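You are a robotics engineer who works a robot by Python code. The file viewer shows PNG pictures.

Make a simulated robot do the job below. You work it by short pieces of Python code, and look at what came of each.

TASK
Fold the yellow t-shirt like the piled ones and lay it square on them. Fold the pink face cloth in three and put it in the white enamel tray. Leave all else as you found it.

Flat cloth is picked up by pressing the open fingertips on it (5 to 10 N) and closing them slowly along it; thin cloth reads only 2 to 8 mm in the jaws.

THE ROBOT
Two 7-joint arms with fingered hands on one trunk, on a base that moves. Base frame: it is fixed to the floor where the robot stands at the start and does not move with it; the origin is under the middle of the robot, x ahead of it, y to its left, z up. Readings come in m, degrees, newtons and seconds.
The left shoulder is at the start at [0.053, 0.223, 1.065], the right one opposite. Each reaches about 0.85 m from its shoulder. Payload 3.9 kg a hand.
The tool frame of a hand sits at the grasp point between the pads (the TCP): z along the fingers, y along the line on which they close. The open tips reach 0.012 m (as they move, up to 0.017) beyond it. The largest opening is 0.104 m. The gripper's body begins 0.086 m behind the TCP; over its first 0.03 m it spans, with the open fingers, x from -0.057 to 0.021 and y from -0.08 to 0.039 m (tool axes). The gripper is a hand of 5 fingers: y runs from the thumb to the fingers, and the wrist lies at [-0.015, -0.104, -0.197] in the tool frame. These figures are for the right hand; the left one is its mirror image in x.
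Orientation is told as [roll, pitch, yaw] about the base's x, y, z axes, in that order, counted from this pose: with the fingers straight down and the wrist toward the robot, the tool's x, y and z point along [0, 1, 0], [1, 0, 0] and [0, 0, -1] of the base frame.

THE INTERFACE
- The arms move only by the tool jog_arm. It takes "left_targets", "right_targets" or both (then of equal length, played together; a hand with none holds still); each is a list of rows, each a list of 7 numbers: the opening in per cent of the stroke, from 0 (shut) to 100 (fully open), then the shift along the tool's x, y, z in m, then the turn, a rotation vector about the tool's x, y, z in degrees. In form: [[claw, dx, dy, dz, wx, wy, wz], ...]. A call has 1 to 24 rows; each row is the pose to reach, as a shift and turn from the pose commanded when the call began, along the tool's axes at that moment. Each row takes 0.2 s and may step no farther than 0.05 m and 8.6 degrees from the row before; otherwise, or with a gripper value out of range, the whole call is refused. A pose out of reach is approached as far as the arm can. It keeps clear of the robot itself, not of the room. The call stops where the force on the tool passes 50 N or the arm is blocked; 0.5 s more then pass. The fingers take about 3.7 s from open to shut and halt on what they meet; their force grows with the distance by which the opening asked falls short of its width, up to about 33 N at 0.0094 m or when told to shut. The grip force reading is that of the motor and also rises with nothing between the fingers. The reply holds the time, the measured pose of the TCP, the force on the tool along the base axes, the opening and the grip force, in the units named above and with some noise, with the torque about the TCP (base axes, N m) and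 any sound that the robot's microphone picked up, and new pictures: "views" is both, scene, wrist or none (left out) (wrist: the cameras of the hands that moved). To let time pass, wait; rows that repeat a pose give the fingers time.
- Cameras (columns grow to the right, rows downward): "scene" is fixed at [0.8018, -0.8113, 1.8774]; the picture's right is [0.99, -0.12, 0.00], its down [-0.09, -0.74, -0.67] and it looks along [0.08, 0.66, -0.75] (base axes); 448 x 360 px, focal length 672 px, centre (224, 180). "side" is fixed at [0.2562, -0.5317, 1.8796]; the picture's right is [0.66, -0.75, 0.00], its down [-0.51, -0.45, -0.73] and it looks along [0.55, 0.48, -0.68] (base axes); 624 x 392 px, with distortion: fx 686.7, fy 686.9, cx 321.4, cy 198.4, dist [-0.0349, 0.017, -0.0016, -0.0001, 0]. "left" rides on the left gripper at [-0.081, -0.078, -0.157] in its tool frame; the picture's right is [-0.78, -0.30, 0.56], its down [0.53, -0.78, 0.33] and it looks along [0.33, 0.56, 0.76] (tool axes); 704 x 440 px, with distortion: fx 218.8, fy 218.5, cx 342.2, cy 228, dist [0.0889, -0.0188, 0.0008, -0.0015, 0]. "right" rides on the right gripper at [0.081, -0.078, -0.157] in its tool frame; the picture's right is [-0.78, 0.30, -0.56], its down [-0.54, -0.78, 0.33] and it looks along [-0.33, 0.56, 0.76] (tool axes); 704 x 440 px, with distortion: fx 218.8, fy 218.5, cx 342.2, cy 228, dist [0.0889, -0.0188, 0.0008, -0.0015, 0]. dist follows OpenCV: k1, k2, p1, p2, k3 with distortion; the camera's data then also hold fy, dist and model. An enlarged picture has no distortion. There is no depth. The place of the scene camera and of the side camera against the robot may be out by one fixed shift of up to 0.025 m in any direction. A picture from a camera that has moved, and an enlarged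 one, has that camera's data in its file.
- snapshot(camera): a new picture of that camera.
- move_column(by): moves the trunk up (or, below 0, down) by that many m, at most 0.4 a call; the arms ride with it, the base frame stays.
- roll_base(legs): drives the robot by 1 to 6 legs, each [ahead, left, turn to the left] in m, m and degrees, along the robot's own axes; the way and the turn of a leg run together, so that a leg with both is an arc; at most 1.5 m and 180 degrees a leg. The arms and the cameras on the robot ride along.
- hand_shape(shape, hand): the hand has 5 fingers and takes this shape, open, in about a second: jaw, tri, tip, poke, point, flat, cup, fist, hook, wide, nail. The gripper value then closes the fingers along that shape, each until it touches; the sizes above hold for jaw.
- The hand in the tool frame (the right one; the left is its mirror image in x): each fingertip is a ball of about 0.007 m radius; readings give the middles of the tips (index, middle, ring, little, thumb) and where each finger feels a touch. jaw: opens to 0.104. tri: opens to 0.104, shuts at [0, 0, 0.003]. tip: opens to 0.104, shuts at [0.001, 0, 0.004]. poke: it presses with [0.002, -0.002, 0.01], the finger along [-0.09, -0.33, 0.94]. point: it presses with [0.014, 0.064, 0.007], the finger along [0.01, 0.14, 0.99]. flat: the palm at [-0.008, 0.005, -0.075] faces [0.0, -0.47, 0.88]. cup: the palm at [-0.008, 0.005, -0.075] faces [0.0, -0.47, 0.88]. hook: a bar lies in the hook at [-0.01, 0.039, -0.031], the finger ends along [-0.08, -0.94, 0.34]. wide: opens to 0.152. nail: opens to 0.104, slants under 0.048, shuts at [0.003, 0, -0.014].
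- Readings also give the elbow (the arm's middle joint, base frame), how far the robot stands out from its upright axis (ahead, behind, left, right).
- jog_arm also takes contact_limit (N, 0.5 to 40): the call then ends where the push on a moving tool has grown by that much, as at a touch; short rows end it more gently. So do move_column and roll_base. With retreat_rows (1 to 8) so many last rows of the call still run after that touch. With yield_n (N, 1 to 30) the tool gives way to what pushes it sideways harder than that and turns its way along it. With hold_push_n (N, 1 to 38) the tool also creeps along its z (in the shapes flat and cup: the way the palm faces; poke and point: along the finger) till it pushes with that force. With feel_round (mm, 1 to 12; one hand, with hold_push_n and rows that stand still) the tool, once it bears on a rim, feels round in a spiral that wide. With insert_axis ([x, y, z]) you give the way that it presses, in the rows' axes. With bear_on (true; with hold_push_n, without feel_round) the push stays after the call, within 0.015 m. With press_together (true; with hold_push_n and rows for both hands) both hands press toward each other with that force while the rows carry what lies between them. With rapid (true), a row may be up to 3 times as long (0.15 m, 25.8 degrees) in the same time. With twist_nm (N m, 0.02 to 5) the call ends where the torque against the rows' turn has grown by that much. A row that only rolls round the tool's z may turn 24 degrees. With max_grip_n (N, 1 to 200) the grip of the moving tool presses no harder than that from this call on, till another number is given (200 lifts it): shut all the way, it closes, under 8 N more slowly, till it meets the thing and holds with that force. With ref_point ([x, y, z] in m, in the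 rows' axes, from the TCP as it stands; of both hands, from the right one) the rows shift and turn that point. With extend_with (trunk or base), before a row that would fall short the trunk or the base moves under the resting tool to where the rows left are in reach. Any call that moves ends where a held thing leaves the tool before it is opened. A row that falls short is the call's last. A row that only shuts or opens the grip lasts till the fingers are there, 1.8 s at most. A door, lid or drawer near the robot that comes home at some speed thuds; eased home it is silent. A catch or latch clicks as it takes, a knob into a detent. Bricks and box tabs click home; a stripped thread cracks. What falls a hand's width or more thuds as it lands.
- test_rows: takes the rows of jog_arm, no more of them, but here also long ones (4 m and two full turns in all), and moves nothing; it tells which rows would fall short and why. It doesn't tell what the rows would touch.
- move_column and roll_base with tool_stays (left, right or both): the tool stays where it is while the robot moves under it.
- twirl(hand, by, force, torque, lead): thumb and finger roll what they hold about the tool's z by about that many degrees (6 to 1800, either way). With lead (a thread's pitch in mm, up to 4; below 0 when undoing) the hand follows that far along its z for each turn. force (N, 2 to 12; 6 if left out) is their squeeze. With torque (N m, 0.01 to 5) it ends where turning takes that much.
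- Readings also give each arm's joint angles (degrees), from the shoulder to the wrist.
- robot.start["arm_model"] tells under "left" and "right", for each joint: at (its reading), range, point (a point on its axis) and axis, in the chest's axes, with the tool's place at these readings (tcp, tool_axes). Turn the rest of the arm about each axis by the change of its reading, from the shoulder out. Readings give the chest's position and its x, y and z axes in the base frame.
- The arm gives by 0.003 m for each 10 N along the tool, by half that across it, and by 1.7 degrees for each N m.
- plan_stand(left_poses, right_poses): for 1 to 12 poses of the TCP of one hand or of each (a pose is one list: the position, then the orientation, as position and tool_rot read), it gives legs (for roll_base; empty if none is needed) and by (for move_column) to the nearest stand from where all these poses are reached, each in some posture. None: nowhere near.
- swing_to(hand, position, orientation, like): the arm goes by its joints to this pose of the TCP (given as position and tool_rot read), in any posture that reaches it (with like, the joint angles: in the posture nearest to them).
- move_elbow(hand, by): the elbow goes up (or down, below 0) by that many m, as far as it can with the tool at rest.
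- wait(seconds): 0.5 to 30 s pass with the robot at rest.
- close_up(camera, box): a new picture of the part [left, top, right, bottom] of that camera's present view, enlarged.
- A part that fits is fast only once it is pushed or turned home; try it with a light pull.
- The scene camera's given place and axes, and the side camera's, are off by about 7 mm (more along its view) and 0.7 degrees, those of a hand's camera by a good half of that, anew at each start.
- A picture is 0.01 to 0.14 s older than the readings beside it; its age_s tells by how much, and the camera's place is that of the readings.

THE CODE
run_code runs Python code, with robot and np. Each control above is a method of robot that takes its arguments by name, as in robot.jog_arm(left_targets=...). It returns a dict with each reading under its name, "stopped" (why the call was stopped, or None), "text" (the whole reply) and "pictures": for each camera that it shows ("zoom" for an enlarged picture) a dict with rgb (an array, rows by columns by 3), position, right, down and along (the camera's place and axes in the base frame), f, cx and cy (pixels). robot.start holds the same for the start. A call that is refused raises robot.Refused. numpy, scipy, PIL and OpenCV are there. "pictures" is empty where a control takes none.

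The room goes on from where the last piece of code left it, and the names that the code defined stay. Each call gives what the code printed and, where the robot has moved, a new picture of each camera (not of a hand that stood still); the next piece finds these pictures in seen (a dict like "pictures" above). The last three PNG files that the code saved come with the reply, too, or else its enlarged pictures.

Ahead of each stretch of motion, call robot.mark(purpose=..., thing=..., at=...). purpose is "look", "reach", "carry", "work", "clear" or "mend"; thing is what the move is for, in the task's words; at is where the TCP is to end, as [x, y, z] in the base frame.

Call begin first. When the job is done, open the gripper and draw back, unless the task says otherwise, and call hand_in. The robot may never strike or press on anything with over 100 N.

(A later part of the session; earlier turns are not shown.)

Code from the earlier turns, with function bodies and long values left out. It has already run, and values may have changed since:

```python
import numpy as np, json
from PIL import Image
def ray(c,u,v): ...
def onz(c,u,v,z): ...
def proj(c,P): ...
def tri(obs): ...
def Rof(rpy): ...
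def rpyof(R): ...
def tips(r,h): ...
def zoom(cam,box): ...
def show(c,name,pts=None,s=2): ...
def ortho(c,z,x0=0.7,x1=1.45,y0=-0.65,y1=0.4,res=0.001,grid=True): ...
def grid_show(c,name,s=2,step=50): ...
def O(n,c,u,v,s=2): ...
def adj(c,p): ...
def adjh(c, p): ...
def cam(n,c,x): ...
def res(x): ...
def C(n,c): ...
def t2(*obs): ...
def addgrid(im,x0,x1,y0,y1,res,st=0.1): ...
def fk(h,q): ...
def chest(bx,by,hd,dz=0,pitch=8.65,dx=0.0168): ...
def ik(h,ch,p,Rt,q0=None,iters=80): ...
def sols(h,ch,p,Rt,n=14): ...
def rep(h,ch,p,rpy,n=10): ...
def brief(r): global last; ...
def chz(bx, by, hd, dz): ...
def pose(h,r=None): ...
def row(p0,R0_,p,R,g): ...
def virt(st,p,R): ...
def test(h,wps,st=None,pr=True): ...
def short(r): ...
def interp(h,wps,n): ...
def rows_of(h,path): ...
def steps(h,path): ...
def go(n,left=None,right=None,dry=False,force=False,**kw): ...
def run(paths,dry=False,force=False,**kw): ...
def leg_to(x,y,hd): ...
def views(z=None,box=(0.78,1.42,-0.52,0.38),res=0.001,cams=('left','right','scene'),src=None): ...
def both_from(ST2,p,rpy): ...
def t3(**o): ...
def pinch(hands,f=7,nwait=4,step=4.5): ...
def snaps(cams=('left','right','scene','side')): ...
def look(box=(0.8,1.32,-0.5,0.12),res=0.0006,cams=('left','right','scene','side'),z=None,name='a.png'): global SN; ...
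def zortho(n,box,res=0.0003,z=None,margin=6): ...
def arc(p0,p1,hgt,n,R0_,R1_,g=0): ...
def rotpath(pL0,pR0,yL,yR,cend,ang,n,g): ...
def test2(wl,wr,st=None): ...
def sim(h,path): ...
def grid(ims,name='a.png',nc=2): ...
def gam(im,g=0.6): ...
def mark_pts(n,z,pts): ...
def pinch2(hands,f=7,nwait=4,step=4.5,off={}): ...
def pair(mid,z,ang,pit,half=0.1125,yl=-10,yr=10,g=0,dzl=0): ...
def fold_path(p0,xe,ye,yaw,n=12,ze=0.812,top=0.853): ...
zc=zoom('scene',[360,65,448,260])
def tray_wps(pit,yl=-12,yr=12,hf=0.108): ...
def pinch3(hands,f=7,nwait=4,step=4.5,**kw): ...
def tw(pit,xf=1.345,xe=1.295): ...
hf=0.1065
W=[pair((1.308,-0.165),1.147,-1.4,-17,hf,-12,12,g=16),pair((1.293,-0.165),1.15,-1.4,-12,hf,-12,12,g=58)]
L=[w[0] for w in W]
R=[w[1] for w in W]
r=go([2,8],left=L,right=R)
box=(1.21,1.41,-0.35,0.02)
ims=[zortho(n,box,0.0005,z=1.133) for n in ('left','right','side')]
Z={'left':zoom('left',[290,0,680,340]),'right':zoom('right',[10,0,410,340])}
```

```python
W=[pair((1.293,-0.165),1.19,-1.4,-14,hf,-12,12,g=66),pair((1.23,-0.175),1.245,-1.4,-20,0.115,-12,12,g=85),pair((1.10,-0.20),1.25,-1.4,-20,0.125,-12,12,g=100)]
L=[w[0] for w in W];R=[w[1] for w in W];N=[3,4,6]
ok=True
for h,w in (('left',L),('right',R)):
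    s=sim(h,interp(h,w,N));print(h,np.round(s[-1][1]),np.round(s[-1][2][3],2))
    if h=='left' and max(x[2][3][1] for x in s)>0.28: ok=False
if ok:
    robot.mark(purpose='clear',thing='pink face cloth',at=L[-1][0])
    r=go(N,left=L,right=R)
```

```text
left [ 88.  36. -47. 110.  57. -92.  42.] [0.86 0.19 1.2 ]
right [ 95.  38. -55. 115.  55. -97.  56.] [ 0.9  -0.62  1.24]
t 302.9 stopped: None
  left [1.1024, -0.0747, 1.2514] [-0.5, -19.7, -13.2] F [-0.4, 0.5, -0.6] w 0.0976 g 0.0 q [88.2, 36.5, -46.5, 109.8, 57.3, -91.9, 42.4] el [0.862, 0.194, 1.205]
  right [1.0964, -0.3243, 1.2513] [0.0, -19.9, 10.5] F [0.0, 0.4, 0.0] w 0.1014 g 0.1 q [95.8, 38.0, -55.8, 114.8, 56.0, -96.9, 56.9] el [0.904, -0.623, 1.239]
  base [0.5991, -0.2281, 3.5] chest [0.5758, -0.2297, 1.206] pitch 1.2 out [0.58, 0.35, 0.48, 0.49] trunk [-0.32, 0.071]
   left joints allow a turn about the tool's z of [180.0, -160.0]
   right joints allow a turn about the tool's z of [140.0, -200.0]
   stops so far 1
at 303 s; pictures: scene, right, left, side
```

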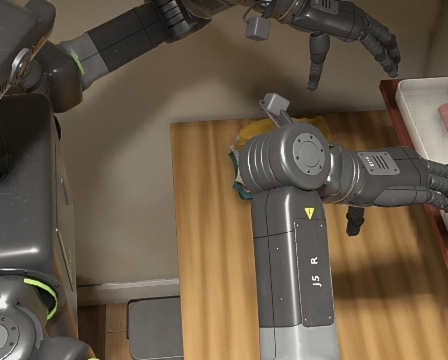

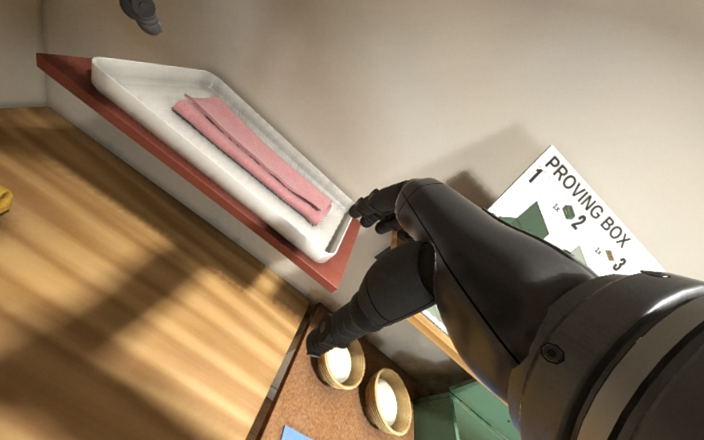

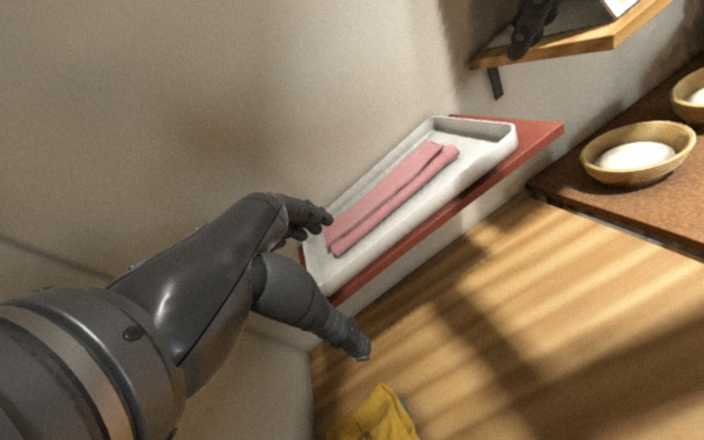

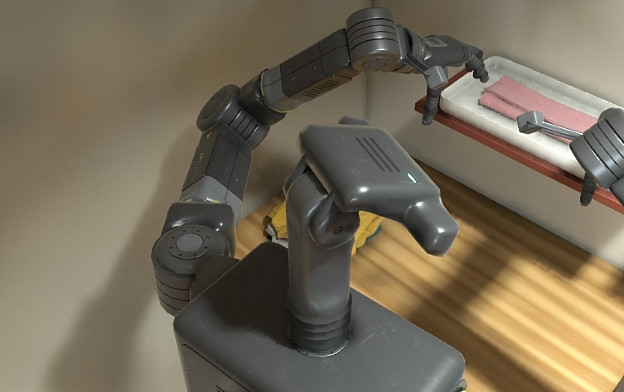

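```python
Z={'right':zoom('right',[150,75,360,245]),'left':zoom('left',[310,115,490,275]),'side':zoom('side',[465,65,624,165])}
grid([Z[k]['rgb'] for k in Z],'a.png')
box=(0.92,1.24,0.03,0.33)
s0=C('scene',robot.start['pictures']['scene'])
grid([ortho(s0,0.815,*box,0.0006),ortho(C('scene',zc),0.84,*box,0.0006)],'b.png')
```

```text
cell 704 442
cell 501 534
at 306 s; pictures: a.png, b.png
```

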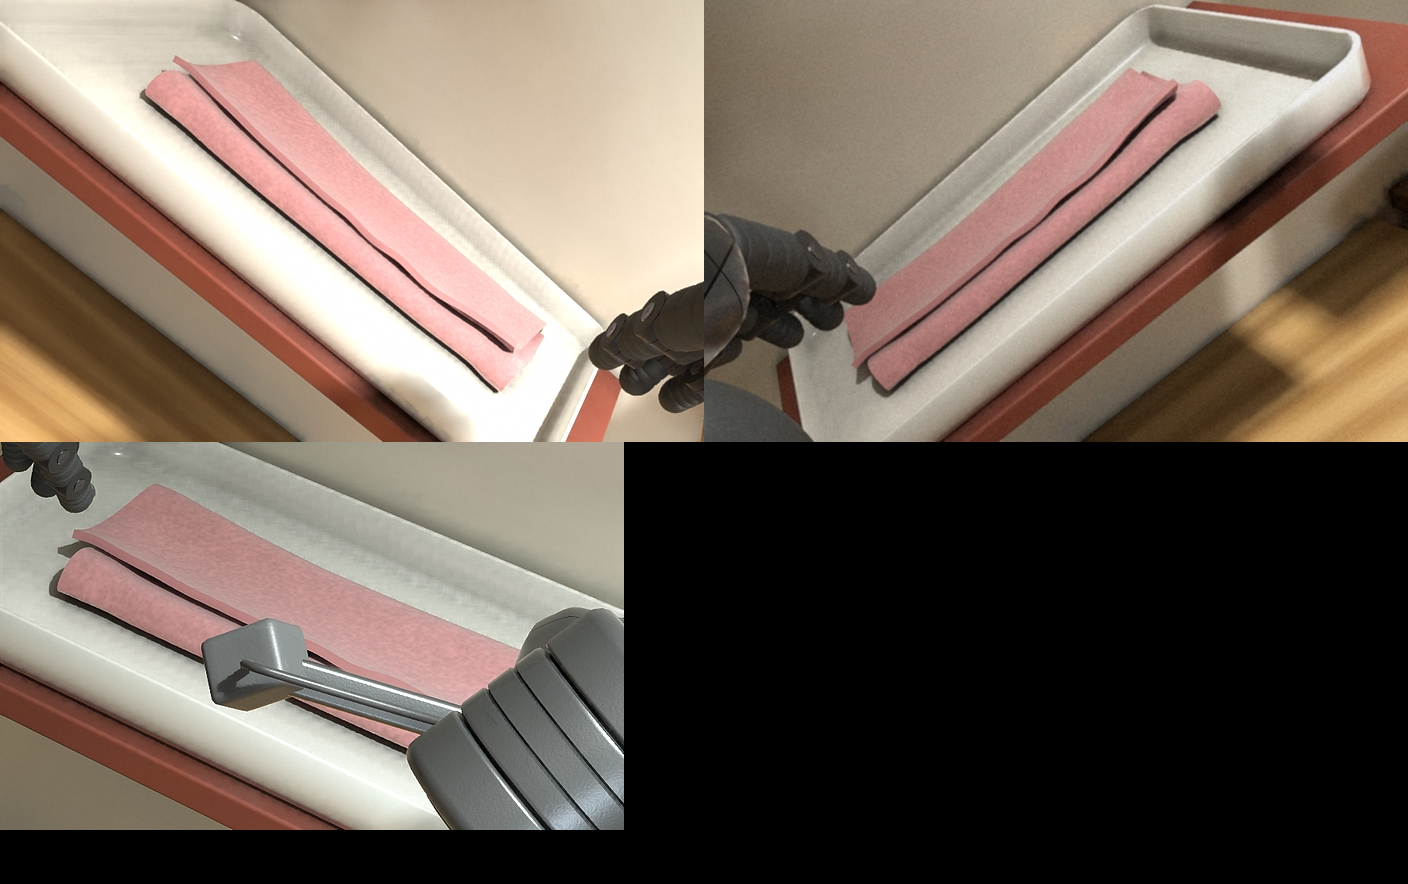

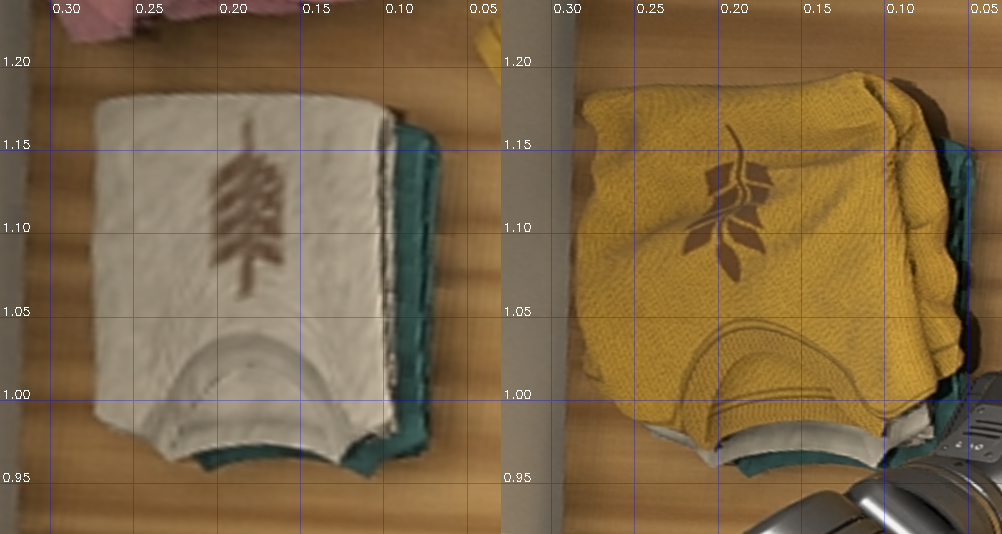

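```python
Y={'s1':zoom('side',[245,185,325,255]),'s2':zoom('side',[335,195,405,265]),'sc':zoom('scene',[220,105,300,205]),'l':zoom('left',[300,365,440,440])}
grid([gam(Y[k]['rgb'],0.75) for k in Y],'a.png')
Image.fromarray(gam(zc['rgb'][80:260,30:280],0.75)).resize((1250,900),Image.LANCZOS).save('b.png')
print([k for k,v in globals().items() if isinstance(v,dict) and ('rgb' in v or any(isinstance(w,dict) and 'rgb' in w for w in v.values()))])
```

```text
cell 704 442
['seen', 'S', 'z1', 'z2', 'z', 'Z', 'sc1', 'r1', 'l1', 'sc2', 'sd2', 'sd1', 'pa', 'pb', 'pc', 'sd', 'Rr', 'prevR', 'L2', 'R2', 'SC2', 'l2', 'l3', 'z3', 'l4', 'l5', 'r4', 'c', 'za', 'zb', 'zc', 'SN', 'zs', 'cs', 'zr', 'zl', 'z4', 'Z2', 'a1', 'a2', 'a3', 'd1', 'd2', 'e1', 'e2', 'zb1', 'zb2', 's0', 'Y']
at 310 s; pictures: a.png, b.png
```

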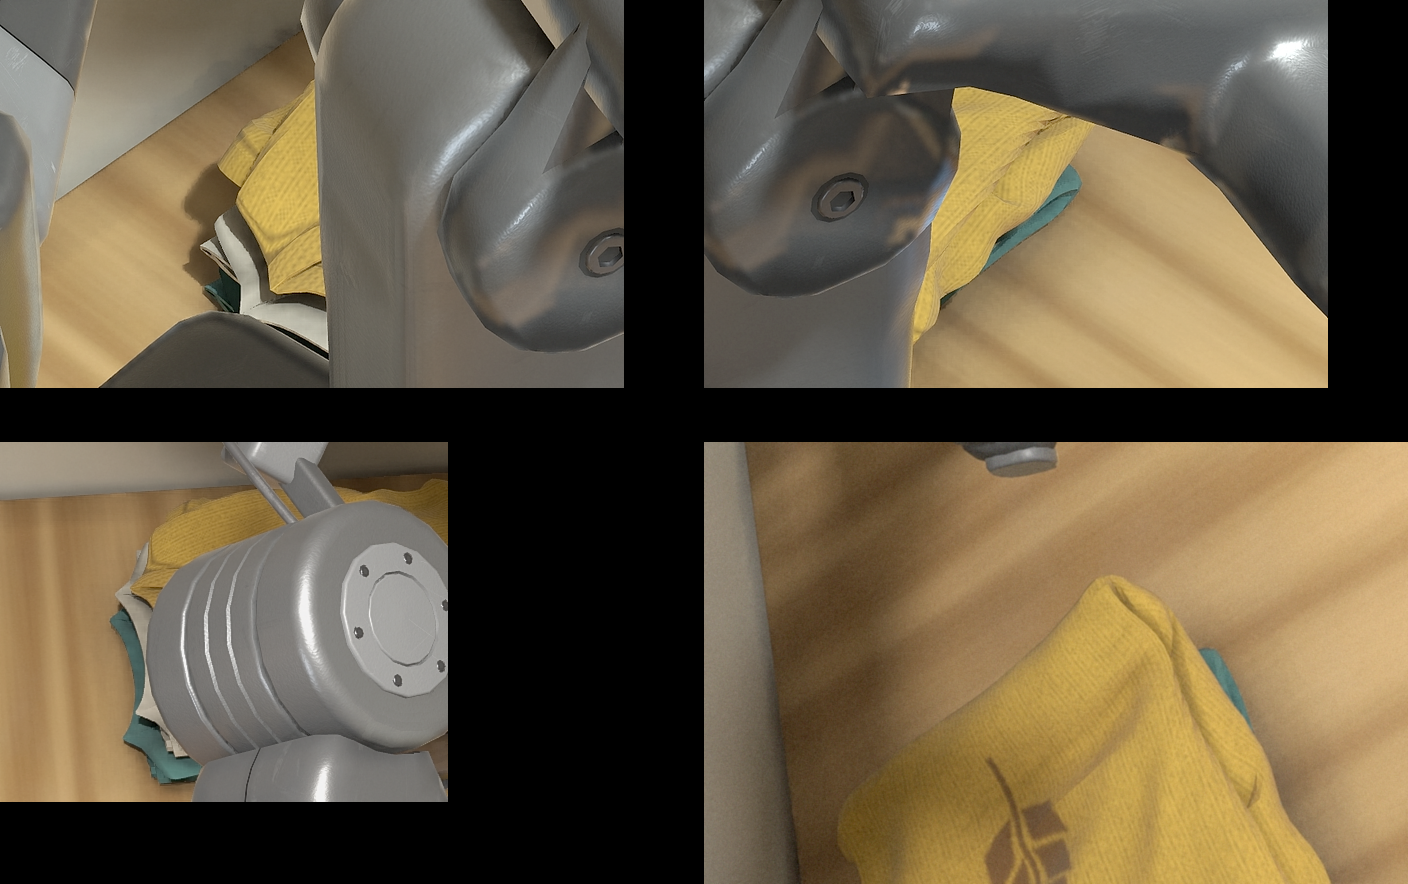

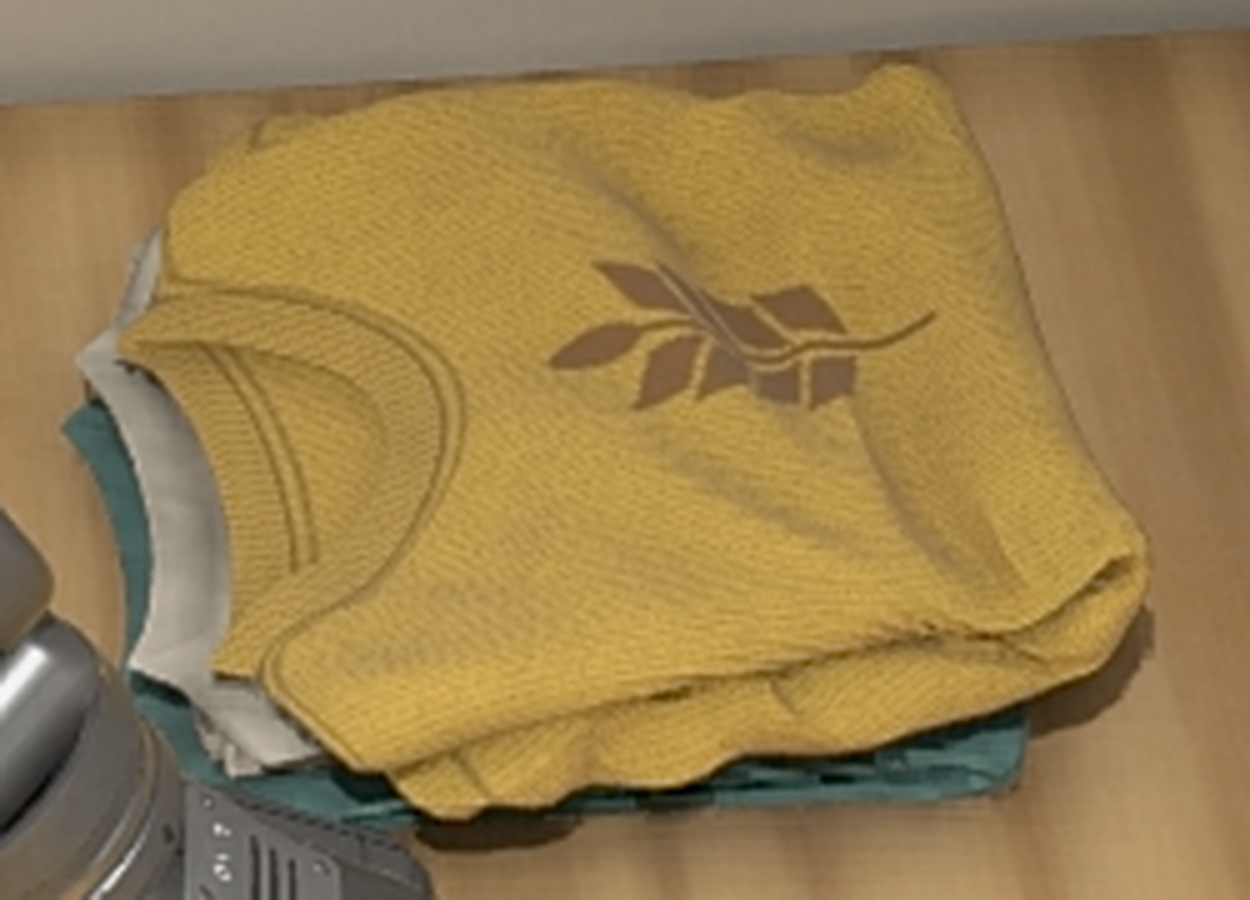

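```python
print('left hem',t2(('side',Y['s1'],243,127,1),('scene',zc,30+262/5,80+122/5,1)))
print('left hem tip',t2(('side',Y['s1'],217,163,1),('scene',zc,30+240/5,80+135/5,1)))
print('right hem',t2(('side',Y['s2'],231,318,1),('scene',zc,30+520/5,80+808/5,1)))
print('right hem 2',t2(('side',Y['s2'],293,238,1),('scene',zc,30+745/5,80+757/5,1)))
print('green far right',t2(('side',Y['s2'],376,188,1),('scene',zc,30+1020/5,80+780/5,1)))
print('collar L',t2(('side',Y['s1'],270,292,1),('scene',zc,30+118/5,80+350/5,1)))
print('white collar L',t2(('side',Y['s1'],241,311,1),('scene',zc,30+77/5,80+360/5,1)))
```

```text
left hem (array([1.0162, 0.2799, 0.842 ]), [0.0021, 0.0021])
left hem tip (array([1.0125, 0.2938, 0.8205]), [0.0013, 0.0013])
right hem (array([1.0438, 0.0669, 0.8278]), [0.0021, 0.0021])
right hem 2 (array([1.0983, 0.0807, 0.8202]), [0.001, 0.001])
green far right (array([1.169 , 0.093 , 0.7866]), [0.0001, 0.0001])
collar L (array([0.9734, 0.2257, 0.8204]), [0.0008, 0.0008])
white collar L (array([0.9646, 0.2334, 0.8108]), [0.0012, 0.0012])
at 310 s; pictures: none, as the robot has not moved
```

Request:
hand_in()

```text
Handed in.
```

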